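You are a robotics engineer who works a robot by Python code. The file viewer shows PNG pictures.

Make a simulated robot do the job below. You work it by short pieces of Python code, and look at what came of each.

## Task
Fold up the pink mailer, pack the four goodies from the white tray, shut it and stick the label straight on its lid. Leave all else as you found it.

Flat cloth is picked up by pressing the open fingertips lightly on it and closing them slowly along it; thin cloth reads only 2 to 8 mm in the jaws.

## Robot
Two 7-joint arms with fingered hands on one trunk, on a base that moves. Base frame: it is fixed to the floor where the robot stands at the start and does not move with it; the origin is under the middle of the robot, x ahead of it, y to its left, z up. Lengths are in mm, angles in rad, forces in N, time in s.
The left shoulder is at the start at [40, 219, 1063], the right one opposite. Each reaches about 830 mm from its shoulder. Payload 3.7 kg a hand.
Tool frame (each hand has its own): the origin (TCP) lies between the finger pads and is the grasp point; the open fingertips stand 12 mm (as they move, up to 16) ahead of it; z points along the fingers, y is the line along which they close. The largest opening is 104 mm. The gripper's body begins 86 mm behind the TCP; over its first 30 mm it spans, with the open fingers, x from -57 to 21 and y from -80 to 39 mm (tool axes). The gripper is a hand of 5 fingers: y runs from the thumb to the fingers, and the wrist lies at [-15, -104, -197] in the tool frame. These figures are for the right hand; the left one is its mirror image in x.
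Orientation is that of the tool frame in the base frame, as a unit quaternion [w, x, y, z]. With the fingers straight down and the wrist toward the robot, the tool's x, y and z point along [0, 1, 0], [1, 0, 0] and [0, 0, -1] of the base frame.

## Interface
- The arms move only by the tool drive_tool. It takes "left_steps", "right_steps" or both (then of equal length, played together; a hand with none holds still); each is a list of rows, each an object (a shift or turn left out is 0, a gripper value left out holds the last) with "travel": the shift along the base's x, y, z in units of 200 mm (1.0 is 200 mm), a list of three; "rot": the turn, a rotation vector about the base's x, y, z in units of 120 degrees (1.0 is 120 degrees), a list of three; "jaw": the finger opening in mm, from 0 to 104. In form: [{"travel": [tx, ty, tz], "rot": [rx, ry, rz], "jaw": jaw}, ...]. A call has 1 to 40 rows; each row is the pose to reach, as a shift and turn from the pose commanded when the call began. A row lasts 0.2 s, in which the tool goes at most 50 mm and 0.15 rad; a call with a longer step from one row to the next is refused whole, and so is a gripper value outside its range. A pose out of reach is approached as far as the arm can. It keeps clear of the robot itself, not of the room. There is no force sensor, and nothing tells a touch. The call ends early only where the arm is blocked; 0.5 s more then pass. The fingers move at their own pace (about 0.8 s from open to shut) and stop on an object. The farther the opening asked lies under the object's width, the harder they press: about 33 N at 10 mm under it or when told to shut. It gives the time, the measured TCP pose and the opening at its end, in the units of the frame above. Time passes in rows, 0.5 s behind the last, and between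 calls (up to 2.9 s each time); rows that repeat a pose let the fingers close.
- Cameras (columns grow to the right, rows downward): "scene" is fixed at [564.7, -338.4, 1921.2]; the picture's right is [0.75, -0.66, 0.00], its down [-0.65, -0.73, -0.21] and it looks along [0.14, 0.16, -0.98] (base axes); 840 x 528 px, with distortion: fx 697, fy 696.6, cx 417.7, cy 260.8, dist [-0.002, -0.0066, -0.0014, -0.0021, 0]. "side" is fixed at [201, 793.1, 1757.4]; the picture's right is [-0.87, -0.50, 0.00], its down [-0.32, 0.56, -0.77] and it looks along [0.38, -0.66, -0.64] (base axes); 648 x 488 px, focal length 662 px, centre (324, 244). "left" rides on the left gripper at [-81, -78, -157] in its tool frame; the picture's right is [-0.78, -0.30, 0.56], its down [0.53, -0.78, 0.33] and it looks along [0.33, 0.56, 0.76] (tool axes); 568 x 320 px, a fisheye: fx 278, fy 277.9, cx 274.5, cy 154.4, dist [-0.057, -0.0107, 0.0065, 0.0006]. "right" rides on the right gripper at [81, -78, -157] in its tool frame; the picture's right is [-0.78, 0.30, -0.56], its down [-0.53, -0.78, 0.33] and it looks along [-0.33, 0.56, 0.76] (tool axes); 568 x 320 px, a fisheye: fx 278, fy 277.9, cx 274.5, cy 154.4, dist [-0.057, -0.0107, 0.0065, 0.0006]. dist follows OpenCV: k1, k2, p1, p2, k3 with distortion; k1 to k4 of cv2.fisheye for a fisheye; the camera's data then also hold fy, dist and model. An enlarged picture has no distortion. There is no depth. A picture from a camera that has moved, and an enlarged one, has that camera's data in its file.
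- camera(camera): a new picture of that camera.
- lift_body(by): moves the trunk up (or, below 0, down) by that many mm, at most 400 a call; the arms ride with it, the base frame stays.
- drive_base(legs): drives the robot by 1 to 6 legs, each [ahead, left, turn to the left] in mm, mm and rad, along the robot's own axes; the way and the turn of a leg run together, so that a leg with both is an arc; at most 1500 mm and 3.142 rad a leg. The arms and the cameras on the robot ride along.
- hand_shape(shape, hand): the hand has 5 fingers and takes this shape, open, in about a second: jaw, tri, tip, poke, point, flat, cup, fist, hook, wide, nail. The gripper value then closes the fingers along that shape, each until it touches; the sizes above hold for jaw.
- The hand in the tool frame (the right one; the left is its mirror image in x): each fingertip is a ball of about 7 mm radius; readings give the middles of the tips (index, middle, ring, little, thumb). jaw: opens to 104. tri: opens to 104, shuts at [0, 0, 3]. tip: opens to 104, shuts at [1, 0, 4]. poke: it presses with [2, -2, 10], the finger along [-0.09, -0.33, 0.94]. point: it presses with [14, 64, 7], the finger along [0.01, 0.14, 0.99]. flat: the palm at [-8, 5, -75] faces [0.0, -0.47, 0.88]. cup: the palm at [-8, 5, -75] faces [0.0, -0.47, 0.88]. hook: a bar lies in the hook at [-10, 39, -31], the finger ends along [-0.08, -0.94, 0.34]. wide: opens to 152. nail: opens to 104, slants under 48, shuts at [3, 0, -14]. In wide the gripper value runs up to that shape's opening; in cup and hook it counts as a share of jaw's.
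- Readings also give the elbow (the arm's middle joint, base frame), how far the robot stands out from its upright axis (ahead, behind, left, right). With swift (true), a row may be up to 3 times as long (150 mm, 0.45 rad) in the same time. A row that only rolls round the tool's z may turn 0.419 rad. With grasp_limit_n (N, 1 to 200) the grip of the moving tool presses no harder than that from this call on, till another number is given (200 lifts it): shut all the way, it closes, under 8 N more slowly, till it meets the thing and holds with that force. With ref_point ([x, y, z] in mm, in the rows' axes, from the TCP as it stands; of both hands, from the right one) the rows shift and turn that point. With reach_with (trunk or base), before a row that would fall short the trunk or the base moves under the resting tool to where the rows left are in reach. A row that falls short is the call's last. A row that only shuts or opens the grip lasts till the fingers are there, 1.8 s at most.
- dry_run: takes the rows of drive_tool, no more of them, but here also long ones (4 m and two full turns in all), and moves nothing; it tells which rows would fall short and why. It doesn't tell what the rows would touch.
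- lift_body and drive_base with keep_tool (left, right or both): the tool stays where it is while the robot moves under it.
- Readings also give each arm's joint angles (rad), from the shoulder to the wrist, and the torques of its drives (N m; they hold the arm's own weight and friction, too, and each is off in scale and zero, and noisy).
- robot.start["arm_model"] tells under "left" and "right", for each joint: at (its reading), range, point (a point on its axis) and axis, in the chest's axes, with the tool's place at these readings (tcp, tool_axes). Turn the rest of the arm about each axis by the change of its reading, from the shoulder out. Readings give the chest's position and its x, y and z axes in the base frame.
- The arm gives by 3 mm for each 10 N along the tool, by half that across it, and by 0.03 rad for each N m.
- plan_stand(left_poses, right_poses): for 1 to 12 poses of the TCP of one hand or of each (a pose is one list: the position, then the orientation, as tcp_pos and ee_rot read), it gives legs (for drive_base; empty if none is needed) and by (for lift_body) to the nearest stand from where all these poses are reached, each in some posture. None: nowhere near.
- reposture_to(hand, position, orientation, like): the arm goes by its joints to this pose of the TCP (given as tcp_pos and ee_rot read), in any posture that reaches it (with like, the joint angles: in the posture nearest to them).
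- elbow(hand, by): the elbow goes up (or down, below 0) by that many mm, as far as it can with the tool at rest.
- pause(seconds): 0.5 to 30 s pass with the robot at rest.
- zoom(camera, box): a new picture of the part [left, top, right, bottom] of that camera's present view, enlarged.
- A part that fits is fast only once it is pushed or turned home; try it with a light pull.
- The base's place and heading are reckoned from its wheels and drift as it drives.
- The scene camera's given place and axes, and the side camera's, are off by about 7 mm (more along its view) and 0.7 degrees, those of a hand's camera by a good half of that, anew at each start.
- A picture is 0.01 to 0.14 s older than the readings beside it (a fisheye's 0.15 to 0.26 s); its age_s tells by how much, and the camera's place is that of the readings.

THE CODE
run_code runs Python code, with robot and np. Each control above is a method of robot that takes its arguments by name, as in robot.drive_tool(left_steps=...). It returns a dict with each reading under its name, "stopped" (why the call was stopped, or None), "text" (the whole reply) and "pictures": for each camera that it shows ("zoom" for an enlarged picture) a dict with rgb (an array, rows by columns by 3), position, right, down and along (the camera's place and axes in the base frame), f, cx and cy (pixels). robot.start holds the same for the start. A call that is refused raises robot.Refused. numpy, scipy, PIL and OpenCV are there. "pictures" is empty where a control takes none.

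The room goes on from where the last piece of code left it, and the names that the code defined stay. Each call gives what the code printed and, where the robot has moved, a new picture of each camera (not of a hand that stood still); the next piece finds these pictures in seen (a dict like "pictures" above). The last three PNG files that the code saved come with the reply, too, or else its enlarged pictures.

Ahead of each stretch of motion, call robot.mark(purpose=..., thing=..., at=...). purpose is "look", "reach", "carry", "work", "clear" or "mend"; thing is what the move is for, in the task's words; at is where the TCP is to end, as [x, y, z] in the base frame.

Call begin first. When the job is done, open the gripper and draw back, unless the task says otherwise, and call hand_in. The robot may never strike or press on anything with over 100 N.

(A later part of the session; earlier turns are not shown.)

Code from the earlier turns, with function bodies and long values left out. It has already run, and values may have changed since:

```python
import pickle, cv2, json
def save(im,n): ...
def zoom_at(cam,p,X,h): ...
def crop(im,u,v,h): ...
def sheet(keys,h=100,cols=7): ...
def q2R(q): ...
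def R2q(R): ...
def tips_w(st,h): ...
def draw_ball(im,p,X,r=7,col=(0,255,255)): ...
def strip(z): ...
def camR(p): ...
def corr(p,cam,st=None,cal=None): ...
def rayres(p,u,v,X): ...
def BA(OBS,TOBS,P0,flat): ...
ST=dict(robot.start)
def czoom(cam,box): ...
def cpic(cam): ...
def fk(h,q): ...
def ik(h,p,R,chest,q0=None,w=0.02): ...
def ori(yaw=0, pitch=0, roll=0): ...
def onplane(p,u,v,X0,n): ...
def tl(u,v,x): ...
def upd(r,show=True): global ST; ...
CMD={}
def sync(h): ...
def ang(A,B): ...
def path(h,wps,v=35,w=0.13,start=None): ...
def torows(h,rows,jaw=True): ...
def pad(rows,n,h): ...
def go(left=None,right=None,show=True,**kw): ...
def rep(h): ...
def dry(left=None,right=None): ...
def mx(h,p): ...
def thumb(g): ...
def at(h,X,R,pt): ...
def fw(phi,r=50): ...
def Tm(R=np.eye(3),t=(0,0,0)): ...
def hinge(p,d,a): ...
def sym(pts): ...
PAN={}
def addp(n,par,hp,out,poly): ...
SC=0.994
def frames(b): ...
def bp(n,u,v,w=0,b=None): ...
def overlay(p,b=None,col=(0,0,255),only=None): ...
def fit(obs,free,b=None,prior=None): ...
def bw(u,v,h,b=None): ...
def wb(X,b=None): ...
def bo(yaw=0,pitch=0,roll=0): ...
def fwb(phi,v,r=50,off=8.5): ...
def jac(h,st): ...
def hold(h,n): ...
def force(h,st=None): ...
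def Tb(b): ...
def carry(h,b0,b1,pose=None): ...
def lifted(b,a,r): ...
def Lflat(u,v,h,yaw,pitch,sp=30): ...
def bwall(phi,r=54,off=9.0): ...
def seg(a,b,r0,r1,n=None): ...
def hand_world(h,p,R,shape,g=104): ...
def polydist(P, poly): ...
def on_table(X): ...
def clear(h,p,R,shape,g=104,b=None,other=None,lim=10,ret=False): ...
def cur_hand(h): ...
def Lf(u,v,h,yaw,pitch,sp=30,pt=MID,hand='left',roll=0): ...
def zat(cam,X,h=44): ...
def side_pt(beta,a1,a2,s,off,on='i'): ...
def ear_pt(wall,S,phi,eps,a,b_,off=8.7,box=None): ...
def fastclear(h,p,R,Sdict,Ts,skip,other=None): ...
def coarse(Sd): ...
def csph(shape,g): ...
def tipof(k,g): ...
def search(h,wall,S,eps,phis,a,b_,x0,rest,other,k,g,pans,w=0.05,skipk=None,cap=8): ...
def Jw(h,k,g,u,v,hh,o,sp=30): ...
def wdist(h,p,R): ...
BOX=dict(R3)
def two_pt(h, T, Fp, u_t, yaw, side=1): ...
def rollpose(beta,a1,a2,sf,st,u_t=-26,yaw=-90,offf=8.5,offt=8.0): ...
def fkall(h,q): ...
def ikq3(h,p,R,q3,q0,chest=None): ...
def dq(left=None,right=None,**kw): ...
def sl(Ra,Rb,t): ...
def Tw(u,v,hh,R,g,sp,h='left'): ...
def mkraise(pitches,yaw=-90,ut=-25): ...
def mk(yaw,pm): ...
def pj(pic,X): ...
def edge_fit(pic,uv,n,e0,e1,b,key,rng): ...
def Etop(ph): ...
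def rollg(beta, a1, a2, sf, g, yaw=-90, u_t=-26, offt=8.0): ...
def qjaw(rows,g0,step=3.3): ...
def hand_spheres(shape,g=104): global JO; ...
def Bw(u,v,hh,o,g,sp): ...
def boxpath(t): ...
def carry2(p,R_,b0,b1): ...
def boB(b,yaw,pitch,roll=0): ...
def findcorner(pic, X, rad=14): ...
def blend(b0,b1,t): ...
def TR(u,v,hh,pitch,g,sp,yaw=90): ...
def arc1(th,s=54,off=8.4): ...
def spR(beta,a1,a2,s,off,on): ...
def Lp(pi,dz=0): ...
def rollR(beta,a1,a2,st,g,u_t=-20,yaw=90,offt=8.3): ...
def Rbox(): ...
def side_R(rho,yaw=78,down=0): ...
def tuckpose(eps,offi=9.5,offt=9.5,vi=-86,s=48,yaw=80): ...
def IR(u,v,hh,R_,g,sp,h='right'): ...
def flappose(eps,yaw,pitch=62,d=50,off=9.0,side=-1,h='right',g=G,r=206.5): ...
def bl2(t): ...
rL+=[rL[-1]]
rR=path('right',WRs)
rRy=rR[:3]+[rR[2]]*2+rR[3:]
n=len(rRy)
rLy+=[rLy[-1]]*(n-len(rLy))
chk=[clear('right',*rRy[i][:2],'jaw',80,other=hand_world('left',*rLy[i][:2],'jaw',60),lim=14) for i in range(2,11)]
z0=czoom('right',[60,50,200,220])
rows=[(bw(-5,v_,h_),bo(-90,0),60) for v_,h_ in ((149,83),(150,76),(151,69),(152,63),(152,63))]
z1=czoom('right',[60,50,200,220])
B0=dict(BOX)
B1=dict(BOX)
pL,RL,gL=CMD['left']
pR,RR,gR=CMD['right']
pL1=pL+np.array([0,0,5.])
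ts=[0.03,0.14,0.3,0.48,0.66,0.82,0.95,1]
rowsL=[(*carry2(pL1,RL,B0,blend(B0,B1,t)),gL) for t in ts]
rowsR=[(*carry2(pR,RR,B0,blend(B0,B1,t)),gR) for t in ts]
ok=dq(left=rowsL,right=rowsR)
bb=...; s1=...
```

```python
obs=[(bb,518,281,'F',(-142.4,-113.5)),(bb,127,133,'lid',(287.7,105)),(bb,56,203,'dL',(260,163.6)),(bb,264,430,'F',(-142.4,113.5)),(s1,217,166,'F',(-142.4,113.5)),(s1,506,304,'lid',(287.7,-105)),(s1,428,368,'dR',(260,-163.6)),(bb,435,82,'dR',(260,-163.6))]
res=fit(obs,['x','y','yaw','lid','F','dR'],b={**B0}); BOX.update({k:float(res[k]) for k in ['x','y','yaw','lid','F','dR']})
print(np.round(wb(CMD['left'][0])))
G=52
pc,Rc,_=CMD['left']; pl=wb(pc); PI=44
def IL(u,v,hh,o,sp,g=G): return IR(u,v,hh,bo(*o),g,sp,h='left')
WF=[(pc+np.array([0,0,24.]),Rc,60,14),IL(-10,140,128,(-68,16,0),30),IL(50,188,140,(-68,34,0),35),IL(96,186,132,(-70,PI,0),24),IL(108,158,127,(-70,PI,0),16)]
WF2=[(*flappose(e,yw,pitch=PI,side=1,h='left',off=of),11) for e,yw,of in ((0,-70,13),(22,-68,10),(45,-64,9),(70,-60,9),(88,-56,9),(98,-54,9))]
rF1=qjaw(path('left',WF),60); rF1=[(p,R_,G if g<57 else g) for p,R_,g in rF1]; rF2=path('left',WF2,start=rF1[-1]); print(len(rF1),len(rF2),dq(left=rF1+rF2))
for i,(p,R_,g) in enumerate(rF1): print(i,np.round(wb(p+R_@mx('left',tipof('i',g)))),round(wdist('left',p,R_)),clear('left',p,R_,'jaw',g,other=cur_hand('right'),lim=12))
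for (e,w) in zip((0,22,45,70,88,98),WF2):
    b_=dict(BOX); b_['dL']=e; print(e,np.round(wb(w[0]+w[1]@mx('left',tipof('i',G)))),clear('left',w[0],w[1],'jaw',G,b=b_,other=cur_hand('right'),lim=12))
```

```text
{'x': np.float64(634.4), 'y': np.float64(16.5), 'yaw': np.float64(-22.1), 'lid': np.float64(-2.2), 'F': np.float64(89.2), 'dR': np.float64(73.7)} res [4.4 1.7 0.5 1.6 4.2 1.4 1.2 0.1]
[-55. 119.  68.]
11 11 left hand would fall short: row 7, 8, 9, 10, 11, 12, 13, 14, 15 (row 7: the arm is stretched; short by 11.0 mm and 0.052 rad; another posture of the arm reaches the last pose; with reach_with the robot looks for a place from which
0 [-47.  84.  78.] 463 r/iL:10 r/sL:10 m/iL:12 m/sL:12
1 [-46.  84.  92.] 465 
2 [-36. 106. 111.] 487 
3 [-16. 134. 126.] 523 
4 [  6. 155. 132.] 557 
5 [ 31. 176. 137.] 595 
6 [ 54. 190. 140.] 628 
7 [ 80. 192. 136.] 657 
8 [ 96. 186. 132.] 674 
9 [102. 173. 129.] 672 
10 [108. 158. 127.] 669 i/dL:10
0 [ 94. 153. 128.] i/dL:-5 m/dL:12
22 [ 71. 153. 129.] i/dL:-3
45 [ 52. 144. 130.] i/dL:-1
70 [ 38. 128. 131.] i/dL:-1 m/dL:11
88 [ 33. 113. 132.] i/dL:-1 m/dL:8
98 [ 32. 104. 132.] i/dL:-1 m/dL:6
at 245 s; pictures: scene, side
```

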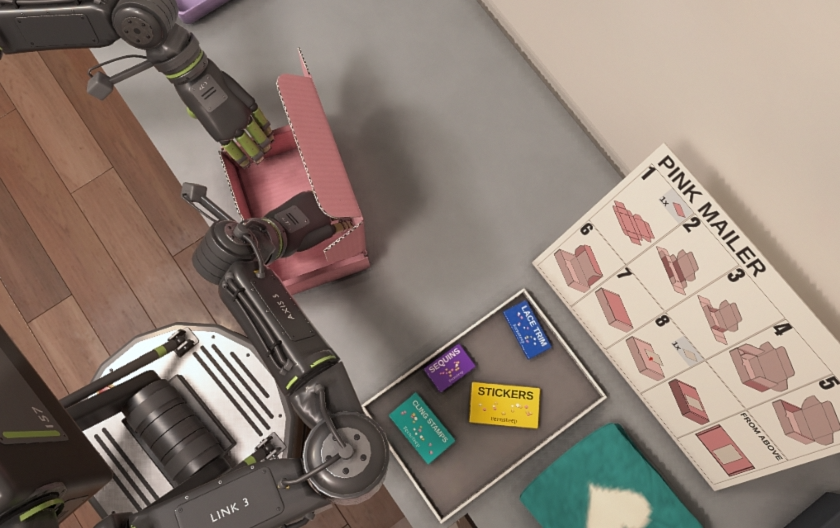

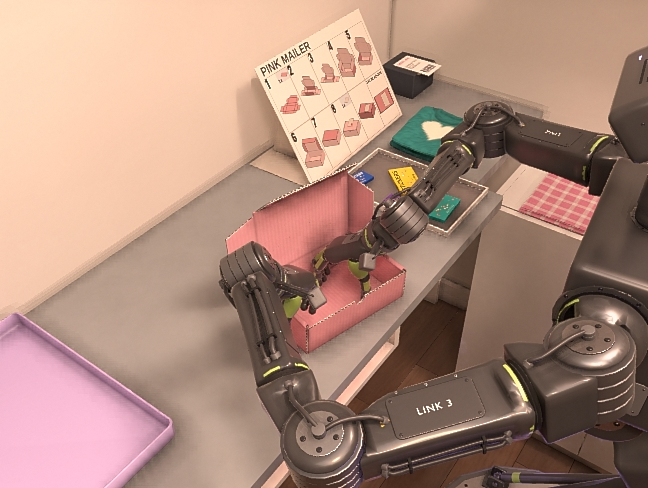

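```python
B0=dict(BOX); B1=dict(BOX); B1.update(x=636,y=8,yaw=0.5)
RL=CMD['left'][1]; RR=CMD['right'][1]
def Lpush(b,u,v,hh): return (at('left',bw(u,v,hh,b),RL,tipof('i',60)),RL,60)
def Rstop(b,hh,gap=0.5):
    # slide along u until the hand just touches the back wall
    lo,hi=-10,30
    for _ in range(14):
        m_=(lo+hi)/2; Sw=hand_world('right',bw(m_,-28,hh,b),RR,'jaw',80)
        umax=max((wb(s[:3],b)[0]+s[3]) for k in 'imrl' for s in Sw[k])
        if umax>75-gap: hi=m_
        else: lo=m_
    return (bw(lo,-28,hh,b),RR,80)
ts=[0.05,0.18,0.36,0.55,0.73,0.88,0.97,1]
rowsL=[Lpush(B0,-50,84,54),Lpush(B0,-57,84,45),Lpush(B0,-63,84,44)]+[Lpush(blend(B0,B1,t),-65.5,84,44) for t in ts]
pR=CMD['right'][0]; s0=Rstop(B0,19)
rowsR=[(pR+np.array([0,0,9.]),RR,80),((pR+s0[0])/2+np.array([0,0,8.]),RR,80),s0]+[Rstop(blend(B0,B1,t),19) for t in ts]
bs_=[B0]*3+[blend(B0,B1,t) for t in ts]
for i in range(len(rowsL)):
    print(i,np.round(wb(rowsL[i][0],bs_[i])),clear('left',*rowsL[i][:2],'jaw',60,b=bs_[i],lim=6),'| R',np.round(wb(rowsR[i][0],bs_[i])),clear('right',*rowsR[i][:2],'jaw',80,b=bs_[i],other=hand_world('left',*rowsL[i][:2],'jaw',60),lim=8))
print(dq(left=rowsL,right=rowsR))
```

```text
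0 [-59. 120.  58.] l/iL:-1 l/sL:-1 r/iL:2 l/oL:6 r/sL:6 | R [  7. -34.  11.] r/B:-0 m/base:-0 i/base:1 t/base:1 l/B:1 m/B:2 m/desk:2 i/desk:3 t/desk:3 r/base:4 r/lid:6 r/desk:6 l/lid:7
1 [-66. 120.  49.] l/iL:-4 l/sL:-3 r/iL:2 l/oL:4 | R [  7. -31.  18.] r/B:1 l/B:2 m/B:3 r/lid:3 m/lid:5 l/lid:7 m/base:7
2 [-72. 120.  48.] l/iL:-4 l/sL:-4 r/iL:2 i/F:3 l/eFL:4 l/oL:4 | R [  6. -28.  19.] r/B:2 l/B:3 m/B:4 r/lid:4 m/lid:5 l/lid:7 m/base:8
3 [-73. 120.  48.] l/sL:-3 l/iL:-3 i/F:1 r/iL:3 l/eFL:4 l/oL:5 | R [  6. -28.  19.] r/B:2 m/B:3 l/B:4 r/lid:4 m/lid:5 l/lid:8 m/base:8
4 [-71. 120.  48.] l/iL:-1 l/sL:-1 i/F:1 r/iL:5 l/eFL:6 | R [  6. -28.  19.] r/B:2 m/B:2 r/lid:4 l/B:4 m/lid:4 m/base:8
5 [-69. 121.  48.] i/F:1 l/sL:3 l/iL:3 | R [  6. -28.  19.] m/B:2 r/B:2 m/lid:4 r/lid:4 l/B:6 m/base:8
6 [-66. 121.  48.] i/F:1 | R [  6. -28.  19.] m/B:2 r/B:4 m/lid:4 r/lid:6 m/base:8
7 [-63. 121.  48.] i/F:0 | R [  6. -28.  19.] m/B:2 m/lid:4 r/B:5 r/lid:7 m/base:8
8 [-61. 121.  48.] i/F:0 | R [  7. -28.  19.] m/B:2 m/lid:4 r/B:6 r/lid:8 m/base:8
9 [-60. 121.  48.] i/F:0 | R [  7. -28.  19.] m/B:2 m/lid:4 r/B:6 m/base:8
10 [-60. 120.  48.] i/F:0 | R [  7. -28.  19.] m/B:2 m/lid:4 r/B:7 m/base:8
every row is in reach
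at 245 s; pictures: scene, side
```

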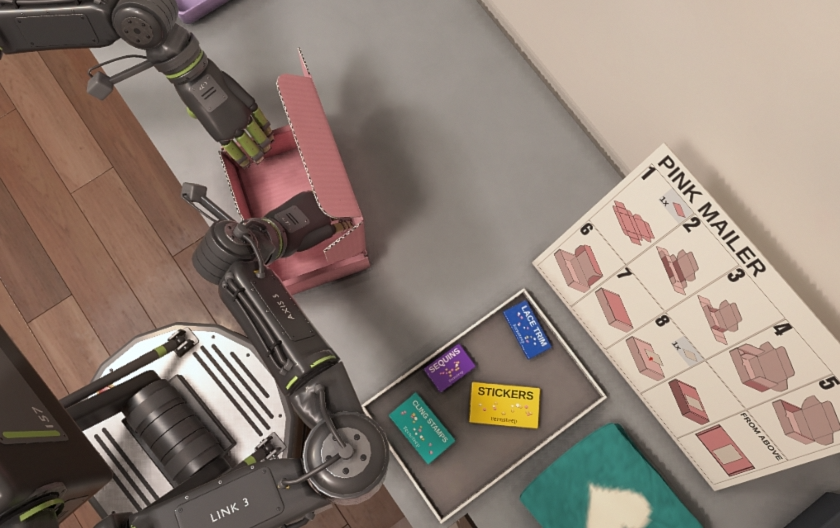

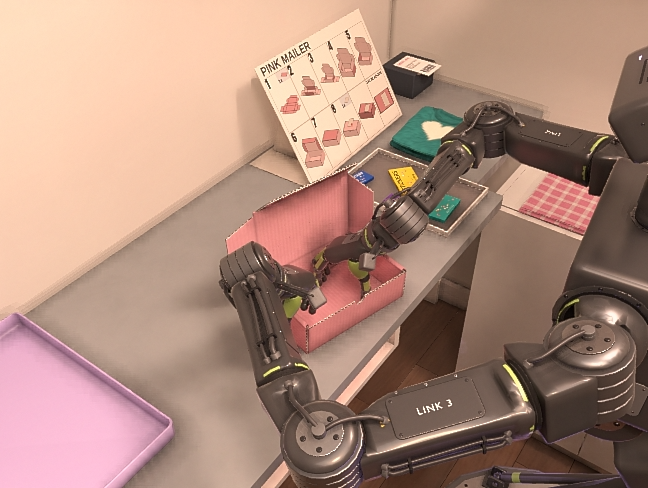

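```python
print({k:(v[0],v[1],v[2]) for k,v in PAN.items()})
print(SC,G)
a=cpic('scene'); b_=cpic('side')
save(overlay(a),'a.png'); save(overlay(b_),'b.png')
```

```text
{'base': (None, None, None), 'F': ('base', array([-76.,   0.,   0.]), array([ 0.,  1., -0.])), 'B': ('base', array([76.,  0.,  0.]), array([ 0., -1.,  0.])), 'lid': ('B', array([144.5,   0. ,   0. ]), array([ 0., -1.,  0.])), 'tuck': ('lid', array([287.7,   0. ,   0. ]), array([ 0., -1.,  0.])), 'eFL': ('F', array([  0., 112.,   0.]), array([1., 0., 0.])), 'eBL': ('B', array([  0., 112.,   0.]), array([1., 0., 0.])), 'oL': ('base', array([  0., 116.,   0.]), array([1., 0., 0.])), 'sL': ('oL', array([  0., 185.,   0.]), array([1., 0., 0.])), 'iL': ('sL', array([  0., 193.,   0.]), array([1., 0., 0.])), 'dL': ('lid', array([  0., 104.,   0.]), array([1., 0., 0.])), 'eFR': ('F', array([   0., -112.,    0.]), array([-1.,  0.,  0.])), 'eBR': ('B', array([   0., -112.,    0.]), array([-1.,  0.,  0.])), 'oR': ('base', array([   0., -116.,    0.]), array([-1.,  0.,  0.])), 'sR': ('oR', array([   0., -185.,    0.]), array([-1.,  0.,  0.])), 'iR': ('sR', array([   0., -193.,    0.]), array([-1.,  0.,  0.])), 'dR': ('lid', array([   0., -104.,    0.]), array([-1.,  0.,  0.]))}
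0.994 52
at 245 s; pictures: a.png, b.png
```

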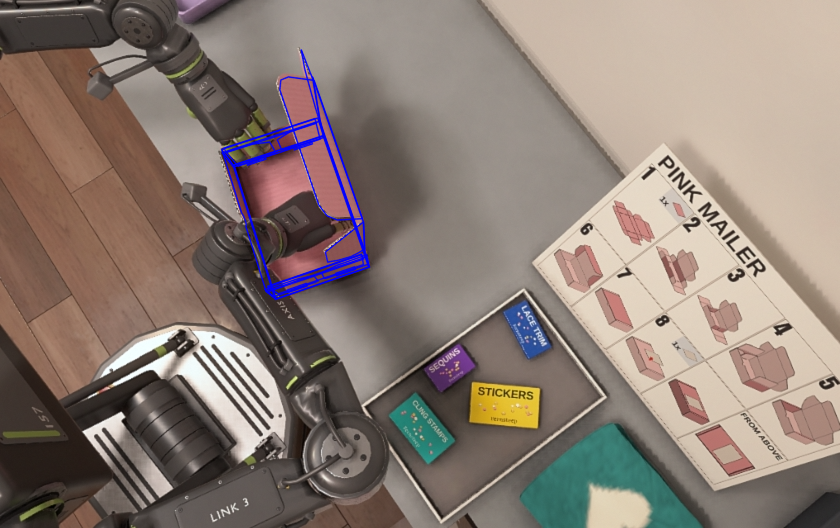

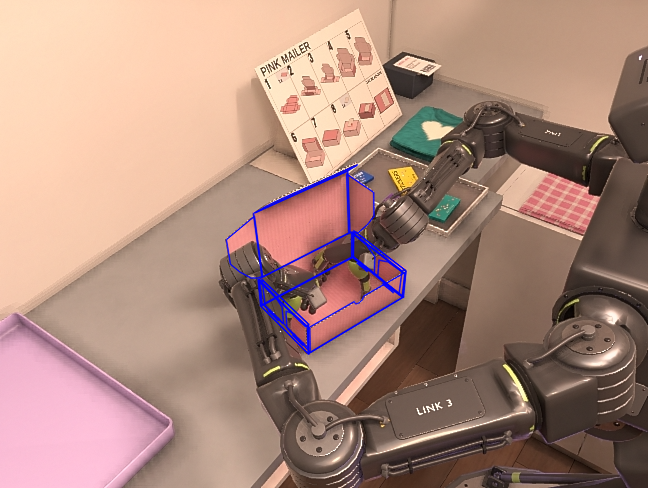

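```python
print(B0,B1)
print(np.round(RL,2),np.round(RR,2))
for i,(l,r) in enumerate(zip(rowsL,rowsR)):
    print(i,wb(l[0]).round(1),l[2],wb(r[0]).round(1),r[2], l[0].round(1), r[0].round(1))
print(CMD['left'][0],CMD['right'][0], wb(CMD['left'][0]), wb(CMD['right'][0]))
print(tips_w(ST,'left').round(1)); print(np.array([wb(x) for x in tips_w(ST,'left')]).round(1)); print(np.array([wb(x) for x in tips_w(ST,'right')]).round(1))
```

```text
{'F': 89.16343465154647, 'B': 88.28888709946607, 'lid': -2.222687384993016, 'tuck': 50, 'eFL': 90, 'eBL': 90, 'oL': 90, 'sL': 90, 'iL': 90, 'dL': 0, 'eFR': 90, 'eBR': 90, 'oR': 90, 'sR': 90, 'iR': 90, 'dR': 73.67790007080268, 'x': 634.3591247296184, 'y': 16.48784878807066, 'z': 862.3, 'yaw': -22.108779839387836, 'pitch': 0, 'roll': 0} {'F': 89.16343465154647, 'B': 88.28888709946607, 'lid': -2.222687384993016, 'tuck': 50, 'eFL': 90, 'eBL': 90, 'oL': 90, 'sL': 90, 'iL': 90, 'dL': 0, 'eFR': 90, 'eBR': 90, 'oR': 90, 'sR': 90, 'iR': 90, 'dR': 73.67790007080268, 'x': 636, 'y': 8, 'z': 862.3, 'yaw': 0.5, 'pitch': 0, 'roll': 0}
[[ 1.  0.  0.]
 [ 0. -1.  0.]
 [ 0.  0. -1.]] [[-0.  1.  0.]
 [ 1.  0.  0.]
 [-0.  0. -1.]]
0 [-58.5 120.   57.5] 60 [  7.4 -34.4  11. ] 80 [625.3 149.7 919.8] [628.2 -18.1 873.3]
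1 [-65.5 120.   48.5] 60 [  6.6 -31.2  18.5] 80 [618.8 152.3 910.8] [628.7 -14.9 880.8]
2 [-71.5 120.   47.5] 60 [  5.8 -28.   19. ] 80 [613.3 154.5 909.8] [629.2 -11.6 881.3]
3 [-75.4 118.3  47.5] 60 [  6.7 -28.2  19. ] 80 [609.  154.5 909.8] [629.9 -12.2 881.3]
4 [-79.  113.8  47.5] 60 [  9.2 -28.8  19. ] 80 [604.  151.6 909.8] [632.  -13.6 881.3]
5 [-83.5 107.2  47.5] 60 [ 12.1 -29.4  19. ] 80 [597.3 147.3 909.8] [634.5 -15.3 881.3]
6 [-88.   99.9  47.5] 60 [ 14.8 -30.   19. ] 80 [590.5 142.2 909.8] [636.8 -16.8 881.3]
7 [-91.7  92.6  47.5] 60 [ 17.6 -30.3  19. ] 80 [584.2 136.8 909.8] [639.3 -18.2 881.3]
8 [-94.5  86.3  47.5] 60 [ 20.1 -30.4  19. ] 80 [579.2 132.  909.8] [641.6 -19.2 881.3]
9 [-96.1  82.4  47.5] 60 [ 21.7 -30.3  19. ] 80 [576.4 129.  909.8] [643.  -19.8 881.3]
10 [-96.6  81.1  47.5] 60 [ 22.2 -30.3  19. ] 80 [575.4 128.  909.8] [643.5 -19.9 881.3]
[628.3 147.9 930.3] [628.2 -18.1 864.3] [-55.  119.5  68. ] [  7.4 -34.4   2. ]
[[622.7 109.3 926.3]
 [639.4 109.1 927.7]
 [656.1 109.1 931.7]
 [672.1 107.8 944.7]
 [626.6 183.5 927.9]]
[[-45.7  81.6  64. ]
 [-30.2  87.7  65.4]
 [-14.7  93.9  69.4]
 [  0.6  98.8  82.4]
 [-70.1 151.8  65.6]]
[[ 46.5  -4.4   8.9]
 [ 53.3 -20.    9. ]
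 [ 58.9 -36.   12.9]
 [ 66.  -49.5  27.3]
 [-38.3 -47.7   8.8]]
at 245 s; pictures: none, as the robot has not moved
```

```python
ts=[0,0,0,0.06,0.2,0.38,0.57,0.74,0.88,0.97,1.0]
old=[wb(l[0]+l[1]@mx('left',tipof('i',60)),blend(B0,B1,t)).round(1).tolist() for l,t in zip(rowsL,ts)]
print(old)
uvh=[(-50,78,54),(-57,78,45),(-63,78,44)]+[(-67,78,44)]*8
rl=[Lpush(blend(B0,B1,t),*x) for t,x in zip(ts,uvh)]
rr=rowsR[:3]+[Rstop(blend(B0,B1,t),19) for t in ts[3:]]
for i,(l,r,t) in enumerate(zip(rl,rr,ts)):
    b=blend(B0,B1,t)
    print(i,l[0].round(1),r[0].round(1),'L',clear('left',l[0],l[1],'jaw',60,b=b,other=hand_world('right',r[0],r[1],'jaw',80),lim=4),'| R',clear('right',r[0],r[1],'jaw',80,b=b,lim=4))
print(dq(left=rl,right=rr))
```

```text
[[-50.0, 84.0, 54.0], [-57.0, 84.0, 45.0], [-63.0, 84.0, 44.0], [-65.2, 84.3, 44.0], [-64.9, 84.7, 44.0], [-64.9, 84.7, 44.0], [-64.9, 84.7, 44.0], [-65.2, 84.3, 44.0], [-65.5, 84.0, 44.0], [-65.5, 84.0, 44.0], [-65.5, 84.0, 44.0]]
0 [623.  144.1 919.8] [628.2 -18.1 873.3] L l/iL:4 l/sL:4 | R r/B:-0 m/base:-0 i/base:1 t/base:1 l/B:1 m/B:2 m/desk:2 i/desk:3 t/desk:3 r/base:4
1 [616.6 146.7 910.8] [628.7 -14.9 880.8] L l/iL:2 l/sL:2 | R r/B:1 l/B:2 m/B:3 r/lid:3
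2 [611.  149.  909.8] [629.2 -11.6 881.3] L l/sL:2 l/iL:2 i/F:3 | R r/B:2 l/B:3 m/B:4 r/lid:4
3 [605.1 149.2 909.8] [630.1 -12.3 881.3] L i/F:-1 l/sL:3 l/iL:3 | R r/B:2 m/B:3 l/B:4 r/lid:4
4 [600.  145.9 909.8] [632.4 -13.9 881.3] L i/F:-1 | R r/B:2 m/B:2 r/lid:4
5 [593.7 141.3 909.8] [634.7 -15.5 881.3] L i/F:-1 | R m/B:2 r/B:2 m/lid:4
6 [587.3 135.9 909.8] [637.1 -17.  881.3] L i/F:-1 | R m/B:2 r/B:4 m/lid:4
7 [581.8 130.7 909.8] [639.4 -18.3 881.3] L i/F:-1 | R m/B:2 m/lid:4
8 [577.5 126.1 909.8] [641.6 -19.2 881.3] L i/F:-1 | R m/B:2 m/lid:4
9 [574.8 123.  909.8] [643.  -19.8 881.3] L i/F:-1 | R m/B:2 m/lid:4
10 [574.  121.9 909.8] [643.5 -19.9 881.3] L i/F:-1 | R m/B:2 m/lid:4
every row is in reach
at 245 s; pictures: scene, side
```

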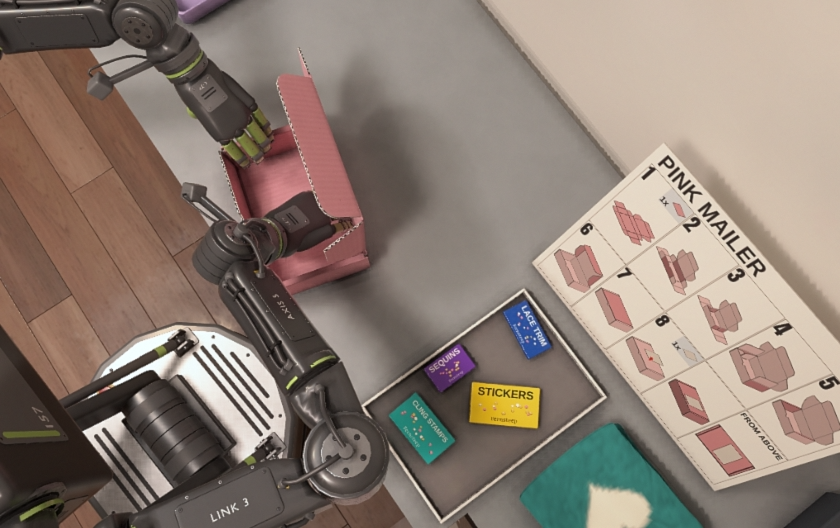

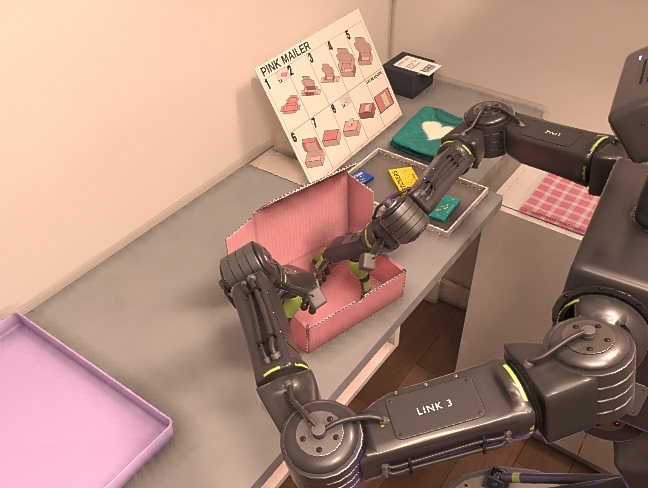

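```python
robot.mark(purpose='work',thing='pink mailer (turn it square)',at=[float(x) for x in rl[-1][0]])
r=go(left=rl,right=rr)
BOX.update(x=636,y=8,yaw=0.5)
a=zat('scene',bw(0,0,60),h=130); b_=zat('side',bw(0,0,60),h=110)
save(overlay(a),'a.png'); save(overlay(b_),'b.png')
```

```text
left at [572.6, 121.3, 910.9] err [-1.4 -0.6  1.1] rot err [-0.   0.1  0.1] gap 58.9 q [1.262, 0.873, -1.312, 1.829, 1.782, -1.121, -0.703] tau [14.42, -0.39, 7.88, 2.25, 0.55, 0.36, 0.25] t 247.9
right at [644.4, -21.6, 879.8] err [ 0.9 -1.7 -1.5] rot err [-0. -0. -0.] gap 79.3 q [1.456, 0.389, -1.689, 1.815, 0.766, -1.377, 1.531] tau [15.75, -0.86, 7.53, 0.76, -0.66, 0.06, 0.09] t 247.9
at 248 s; pictures: scene, right, left, side, a.png, b.png
```

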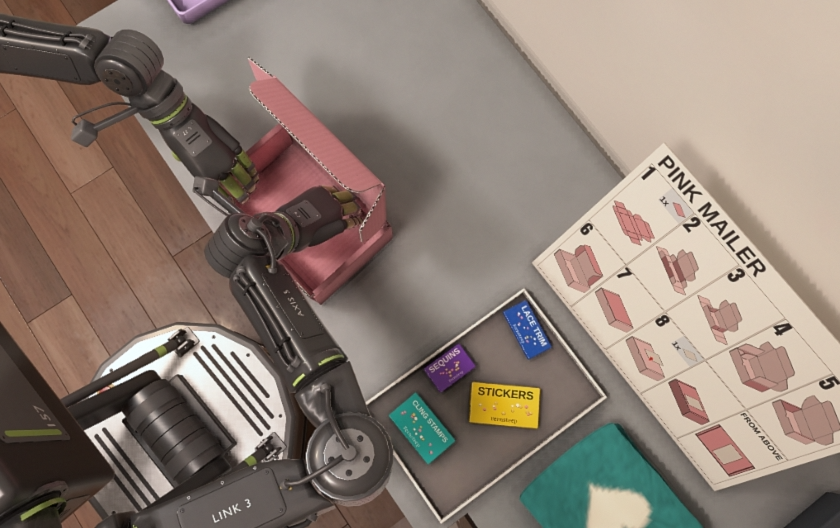

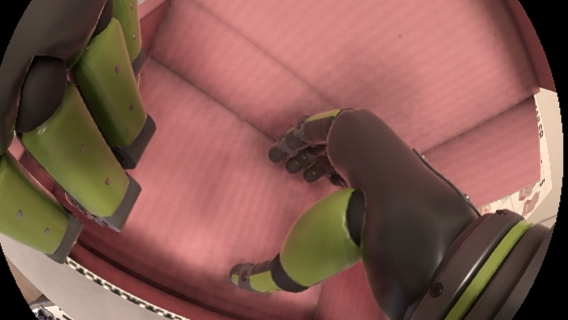

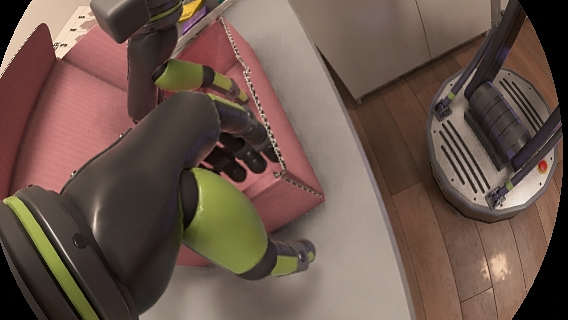

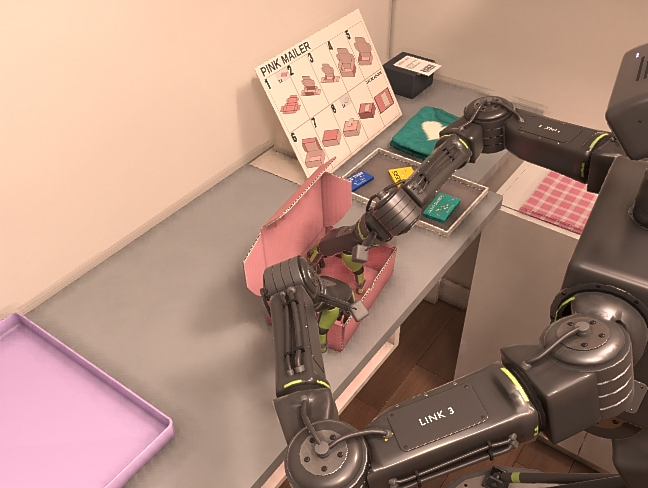

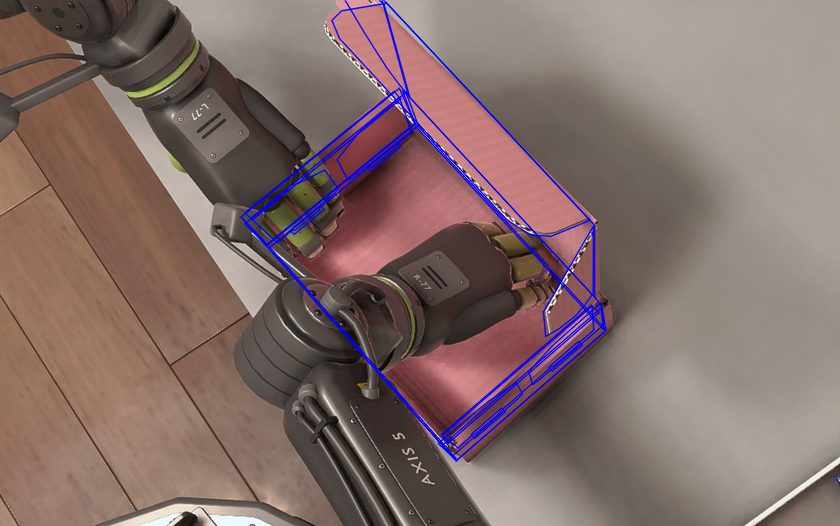

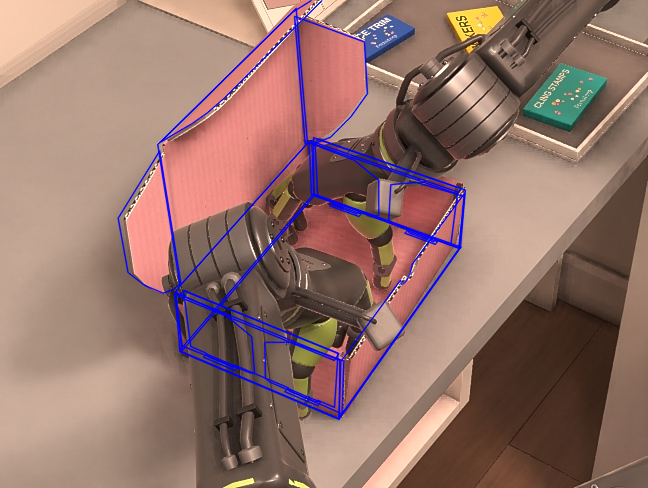

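```python
z1=zat('scene',bw(0,-115,30),h=55); z2=zat('side',bw(-76,0,30),h=65); z3=zat('scene',bw(76,70,150),h=65)
save(overlay(z1),'a.png'); save(overlay(z2),'b.png'); save(overlay(z3),'c.png')
```

```text
at 248 s; pictures: a.png, b.png, c.png
```

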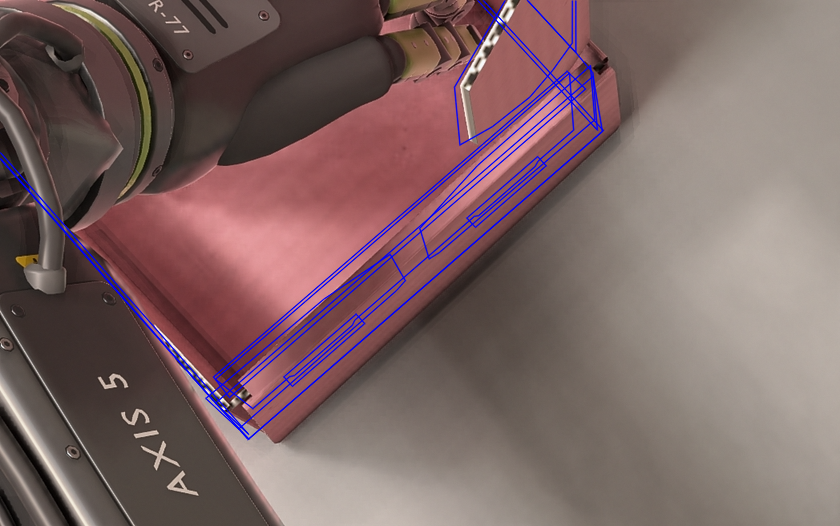

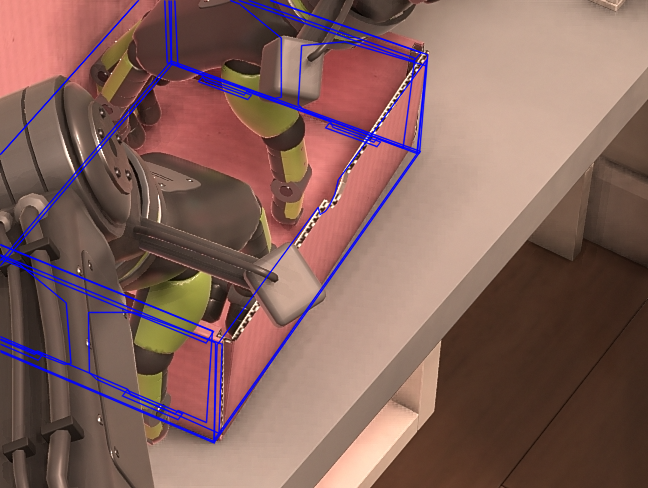

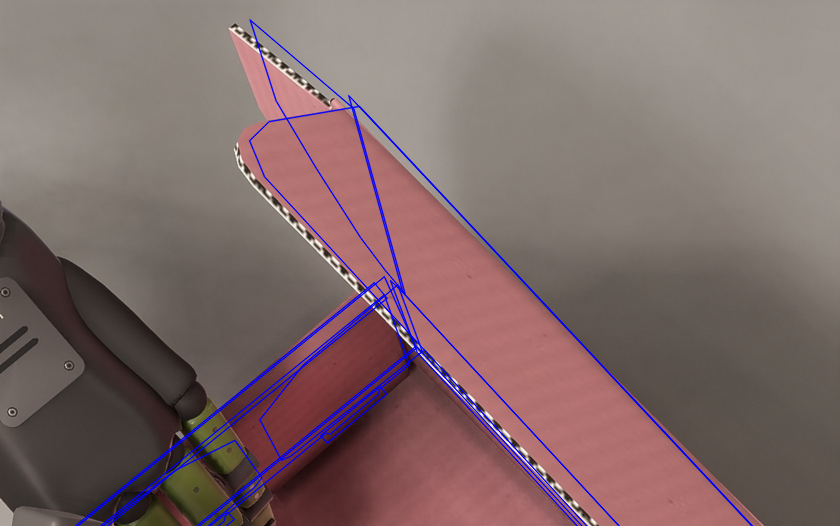

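```python
obs=[(z1,277,441,'base',(-76,-118.4,-1.2)),(z1,619,126,'base',(76,-118.4,-1.2)),(z2,221,440,'base',(-78,115,-1.2)),(z3,232,27,'dL',(260,164,-1.2)),(z3,333,102,'dL',(280.5,104,-1.2)),(z1,467,88,'dR',(260,-164,-1.2))]
b=fit(obs,['x','y','yaw','lid','dR','dL'])
BOX.update(b)
save(overlay(z1),'a.png'); save(overlay(z2),'b.png'); save(overlay(z3),'c.png')
print(np.array([wb(x) for x in tips_w(ST,'left')]).round(1)); print(np.array([wb(x) for x in tips_w(ST,'right')]).round(1))
```

```text
{'x': np.float64(638.8), 'y': np.float64(7.4), 'yaw': np.float64(2.1), 'lid': np.float64(-0.2), 'dR': np.float64(72.6), 'dL': np.float64(1.4)} res [0.5 1.2 0.5 0.2 4.  0.1]
[[-68.8  80.8  44.6]
 [-51.6  78.3  45.4]
 [-34.9  77.6  49.3]
 [-18.9  75.7  62.3]
 [-61.6 153.1  45.6]]
[[ 51.9 -23.6  13.6]
 [ 51.8 -40.6  13.9]
 [ 50.4 -57.5  17.7]
 [ 51.5 -72.7  32.1]
 [-42.4 -28.7  14.2]]
at 248 s; pictures: a.png, b.png, c.png
```

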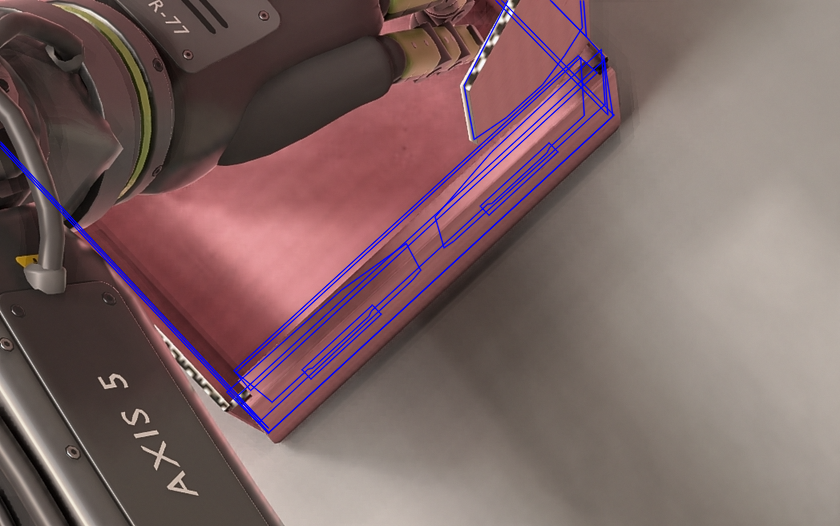

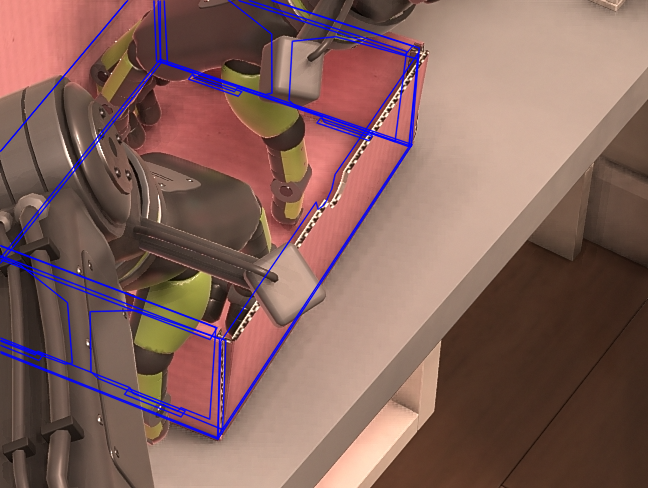

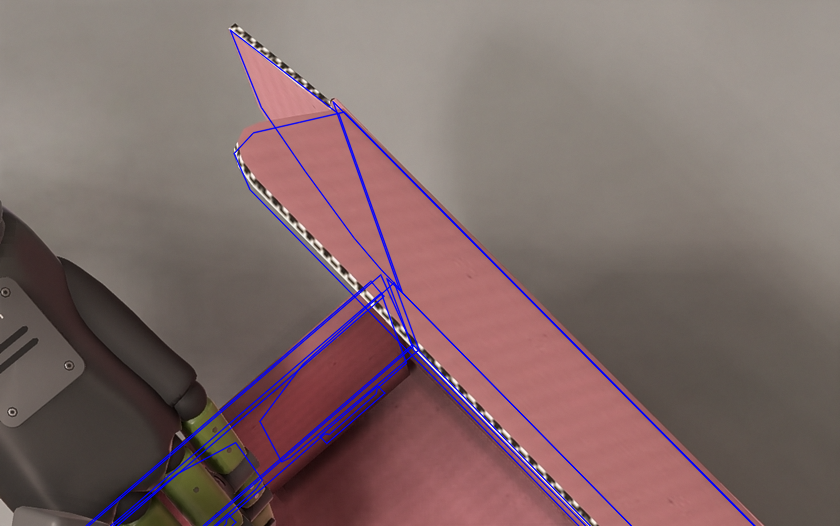

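```python
BOX.update(x=638.0,y=7.2,yaw=1.8,dL=0,lid=-1)
RR=bo(0,0)
rr=path('right',[(bw(-1,-20,19),RR,84,12),(bw(-1,-2,16),RR,100,14),(bw(-1,0,-1),RR,100,8)])
rr=qjaw(rr,80)
fl0=flappose(0,-85,pitch=54,side=1,h='left',off=13)
wl=[(bw(-58,119,88),ori(-90,4),60,30),IL(-25,150,125,(-88,25),40,g=56),IL(40,186,132,(-86,46),40),IL(84,180,130,(-85,54),30),(fl0[0],fl0[1],G,20)]
rl=qjaw(path('left',wl),60)
n=max(len(rl),len(rr))
for i in range(n):
    l=rl[min(i,len(rl)-1)]; r=rr[min(i,len(rr)-1)]
    print(i,wb(l[0]).round(0),l[2].__round__(1),wb(r[0]).round(0),round(r[2],1),'wd',round(wdist('left',l[0],l[1])),'L',clear('left',l[0],l[1],'jaw',l[2],other=hand_world('right',r[0],r[1],'jaw',r[2]),lim=6),'| R',clear('right',r[0],r[1],'jaw',r[2],lim=2))
print(dq(left=rl,right=pad(rr,n,'right')))
fold=[flappose(e,y,pitch=54,side=1,h='left') for e,y in zip([0,6,14,24,36,48,60,72,83,91,95],np.linspace(-85,-56,11))]
for e,l in zip([0,6,14,24,36,48,60,72,83,91,95],fold):
    b=dict(BOX);b['dL']=e
    print(e,wb(l[0]).round(0),round(wdist('left',l[0],l[1])),clear('left',l[0],l[1],'jaw',G,b=b,other=hand_world('right',rr[-1][0],rr[-1][1],'jaw',100),lim=8))
print(dq(left=rl+fold))
```

```text
0 [-59. 118.  81.] 60 [ -1. -19.  19.] 84.9 wd 407 L palm/other cam:3 i/other cam:6 | R 
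1 [-54. 127.  97.] 60 [-1. -5. 17.] 95.2 wd 412 L palm/other cam:-2 i/other cam:1 | R 
2 [-41. 153. 108.] 60 [-1. -1. 14.] 100.0 wd 429 L  | R 
3 [-24. 179. 113.] 56.3 [-1. -0.  8.] 100.0 wd 453 L  | R m/base:-4 i/base:-3 t/base:-2 m/desk:-1 i/desk:-0 t/desk:0 r/base:0
4 [ -5. 194. 113.] 56.3 [-1. -0. -1.] 100.0 wd 480 L  | R r/base:-8 m/base:-8 t/desk:-8 i/base:-7 i/desk:-7 m/desk:-7 t/base:-7 r/desk:-6
5 [ 17. 206. 113.] 56.3 [-1. -0. -1.] 100.0 wd 511 L  | R r/base:-8 m/base:-8 t/desk:-8 i/base:-7 i/desk:-7 m/desk:-7 t/base:-7 r/desk:-6
6 [ 43. 212. 111.] 52.1 [-1. -0. -1.] 100.0 wd 542 L  | R r/base:-8 m/base:-8 t/desk:-8 i/base:-7 i/desk:-7 m/desk:-7 t/base:-7 r/desk:-6
7 [ 75. 207. 108.] 52.1 [-1. -0. -1.] 100.0 wd 575 L  | R r/base:-8 m/base:-8 t/desk:-8 i/base:-7 i/desk:-7 m/desk:-7 t/base:-7 r/desk:-6
8 [ 92. 197. 105.] 52.1 [-1. -0. -1.] 100.0 wd 590 L i/dL:5 | R r/base:-8 m/base:-8 t/desk:-8 i/base:-7 i/desk:-7 m/desk:-7 t/base:-7 r/desk:-6
9 [ 97. 176. 104.] 52.1 [-1. -0. -1.] 100.0 wd 588 L i/dL:-0 | R r/base:-8 m/base:-8 t/desk:-8 i/base:-7 i/desk:-7 m/desk:-7 t/base:-7 r/desk:-6
every row is in reach
0 [ 93. 176. 104.] 584 i/dL:-4
6 [ 86. 176. 104.] 568 i/dL:-4
14 [ 78. 176. 104.] 550 i/dL:-3
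24 [ 68. 175. 105.] 530 i/dL:-1
36 [ 57. 171. 105.] 508 i/dL:-1
48 [ 47. 165. 106.] 487 i/dL:-1
60 [ 39. 158. 106.] 466 i/dL:-1
72 [ 32. 149. 106.] 447 i/dL:-1
83 [ 27. 140. 107.] 429 i/dL:-1
91 [ 25. 132. 107.] 415 i/dL:-1 m/dL:8
95 [ 23. 129. 107.] 403 i/dL:-1 m/dL:7
every row is in reach
at 248 s; pictures: scene, side
```

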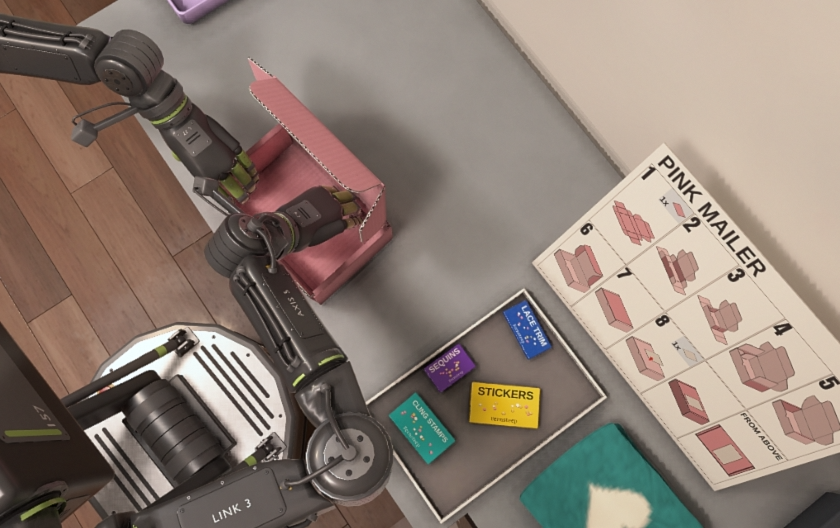

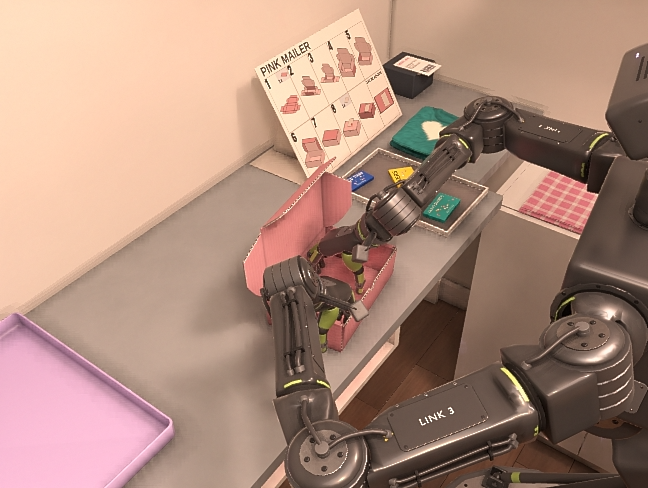

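```python
rr=[(bw(2,-29,18),RR,80),(bw(-1,-27,18),RR,86),(bw(-1,-17,18),RR,94),(bw(-1,-7,17),RR,100),(bw(-1,-3,13),RR,100),(bw(-1,-3,6),RR,100),(bw(-1,-3,-1),RR,100)]
wl=[(bw(-58,121,88),ori(-90,4),60,30),IL(-25,150,125,(-88,25),40,g=56),IL(40,186,132,(-86,46),40),IL(88,181,130,(-85,54),30),(fl0[0],fl0[1],G,20)]
rl=qjaw(path('left',wl),60)
rl=[(p,R_,G if i>=4 else j) for i,(p,R_,j) in enumerate(rl)]
es=[0,6,14,24,36,48,60,72,83,91,95]; ys=np.linspace(-85,-56,11)
fold=[flappose(e,y,pitch=54,side=1,h='left',off=o) for e,y,o in zip(es,ys,[11,11,11,10,9.5,9,9,9,9,9,9])]
rows=rl+fold[1:5]
for i in range(len(rl)):
    l=rl[i]; r=rr[min(i,len(rr)-1)]
    print(i,l[2],clear('left',l[0],l[1],'jaw',l[2],other=hand_world('right',r[0],r[1],'jaw',r[2]),lim=8))
t=dq(left=rows,right=pad(rr,len(rows),'right')); print(t)
if t.startswith('every'):
    force('left')
    robot.mark(purpose='work',thing='left dust flap of the pink mailer',at=[float(x) for x in rows[-1][0]])
    r=go(left=rows,right=rr)
    force('left'); force('right')
    BOX['dL']=36
    a=zat('scene',bw(40,40,100),h=110); b_=zat('side',bw(40,60,100),h=100)
    save(overlay(a),'a.png'); save(overlay(b_),'b.png')
```

```text
0 60 i/F:7
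1 60 
2 60 
3 60 
4 52 
5 52 
6 52 
7 52 
8 52 
9 52 i/dL:7
10 52 i/dL:-0
every row is in reach
left wrist residual [0.27, -0.01, -0.02] min-norm F [-1.  -0.7  0.4]
left at [688.2, 181.6, 967.4] err [-2.1  1.3 -0.2] rot err [0.2 0.2 0.4] gap 51.1 q [0.677, 0.78, -0.56, 1.311, 2.463, -1.054, -1.475] tau [14.63, 3.59, 6.41, 5.67, 1.32, -0.54, 0.27] t 251.4
right at [638.4, 7.0, 872.3] err [ 1.3  2.8 11. ] rot err [ 0.  -1.3 -0.2] gap 93.3 q [1.424, 0.316, -1.689, 1.775, 0.724, -1.389, 1.557] tau [6.55, -0.59, 0.44, -0.76, 1.06, 0.47, -0.09] t 251.4
left wrist residual [0.54, -0.58, -0.02] min-norm F [-2.7 -1.1  2.2]
right wrist residual [1.78, 0.46, -0.18] min-norm F [-7.2  1.9 -3.8]
at 251 s; pictures: scene, right, left, side, a.png, b.png
```

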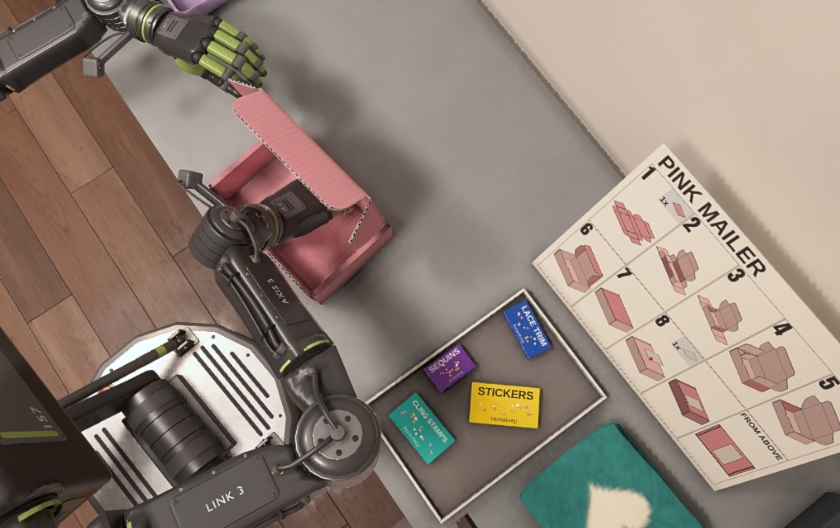

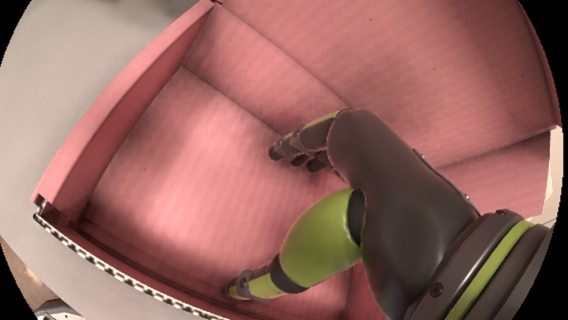

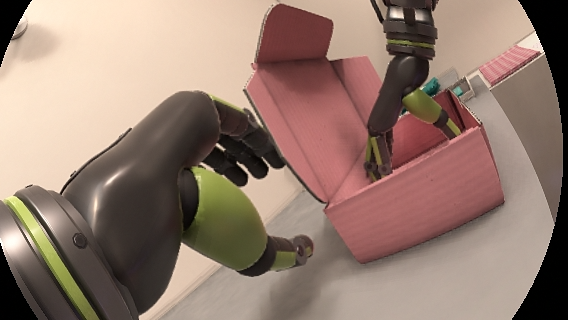

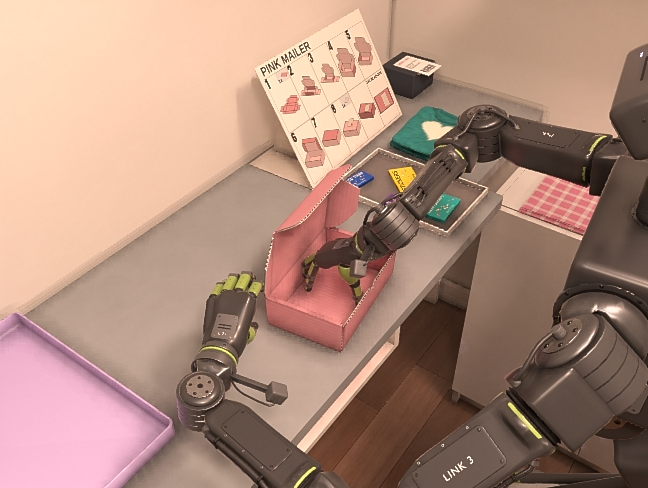

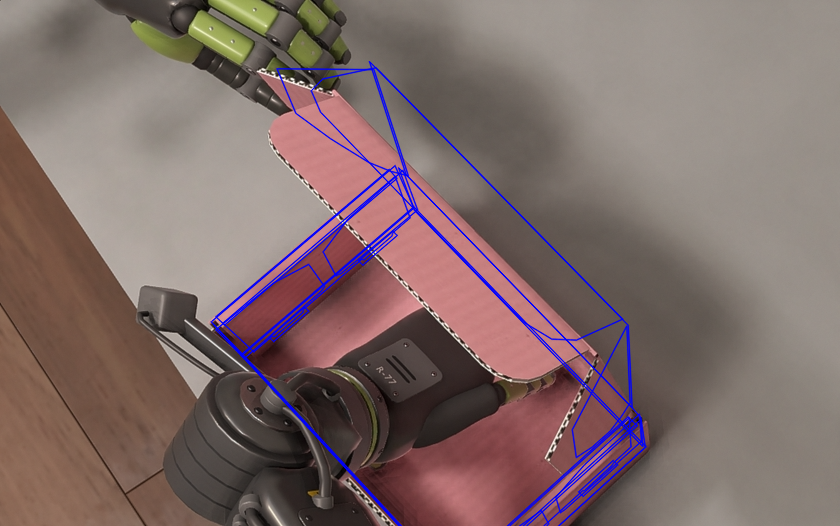

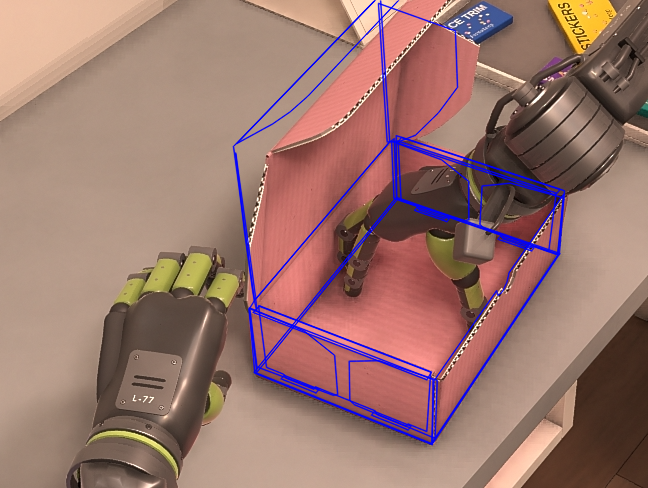

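```python
obs=[(a,260,71,'dL',(260,164,-1.2)),(a,334,93,'dL',(280.5,104,-1.2)),(a,594,353,'dR',(280.5,-104,-1.2)),(a,550,432,'dR',(260,-164,-1.2)),(b_,268,153,'dL',(280.5,104,-1.2)),(b_,478,42,'dR',(260,-164,-1.2))]
b=fit(obs,['lid','dR','dL']); BOX.update(b)
save(overlay(a),'a.png'); save(overlay(b_),'b.png')
pl=cpic('left'); save(cv2.resize(overlay(pl),None,fx=2,fy=2),'c.png')
print(np.array([wb(x) for x in tips_w(ST,'left')]).round(1))
T=frames(BOX)['dL']; print((tips_w(ST,'left')[0]-T[:3,3])@T[:3,:3])
```

```text
{'lid': np.float64(8.7), 'dR': np.float64(67.5), 'dL': np.float64(23.3)} res [ 0.6  4.9  2.  17.4  8.4  0.7]
[[ 56.7 149.7 128.3]
 [ 73.4 154.2 129.5]
 [ 87.7 161.9 133.3]
 [ 98.4 173.5 141.2]
 [ 50.  190.9  76.3]]
[207.1 151.2  -7.3]
at 251 s; pictures: a.png, b.png, c.png
```

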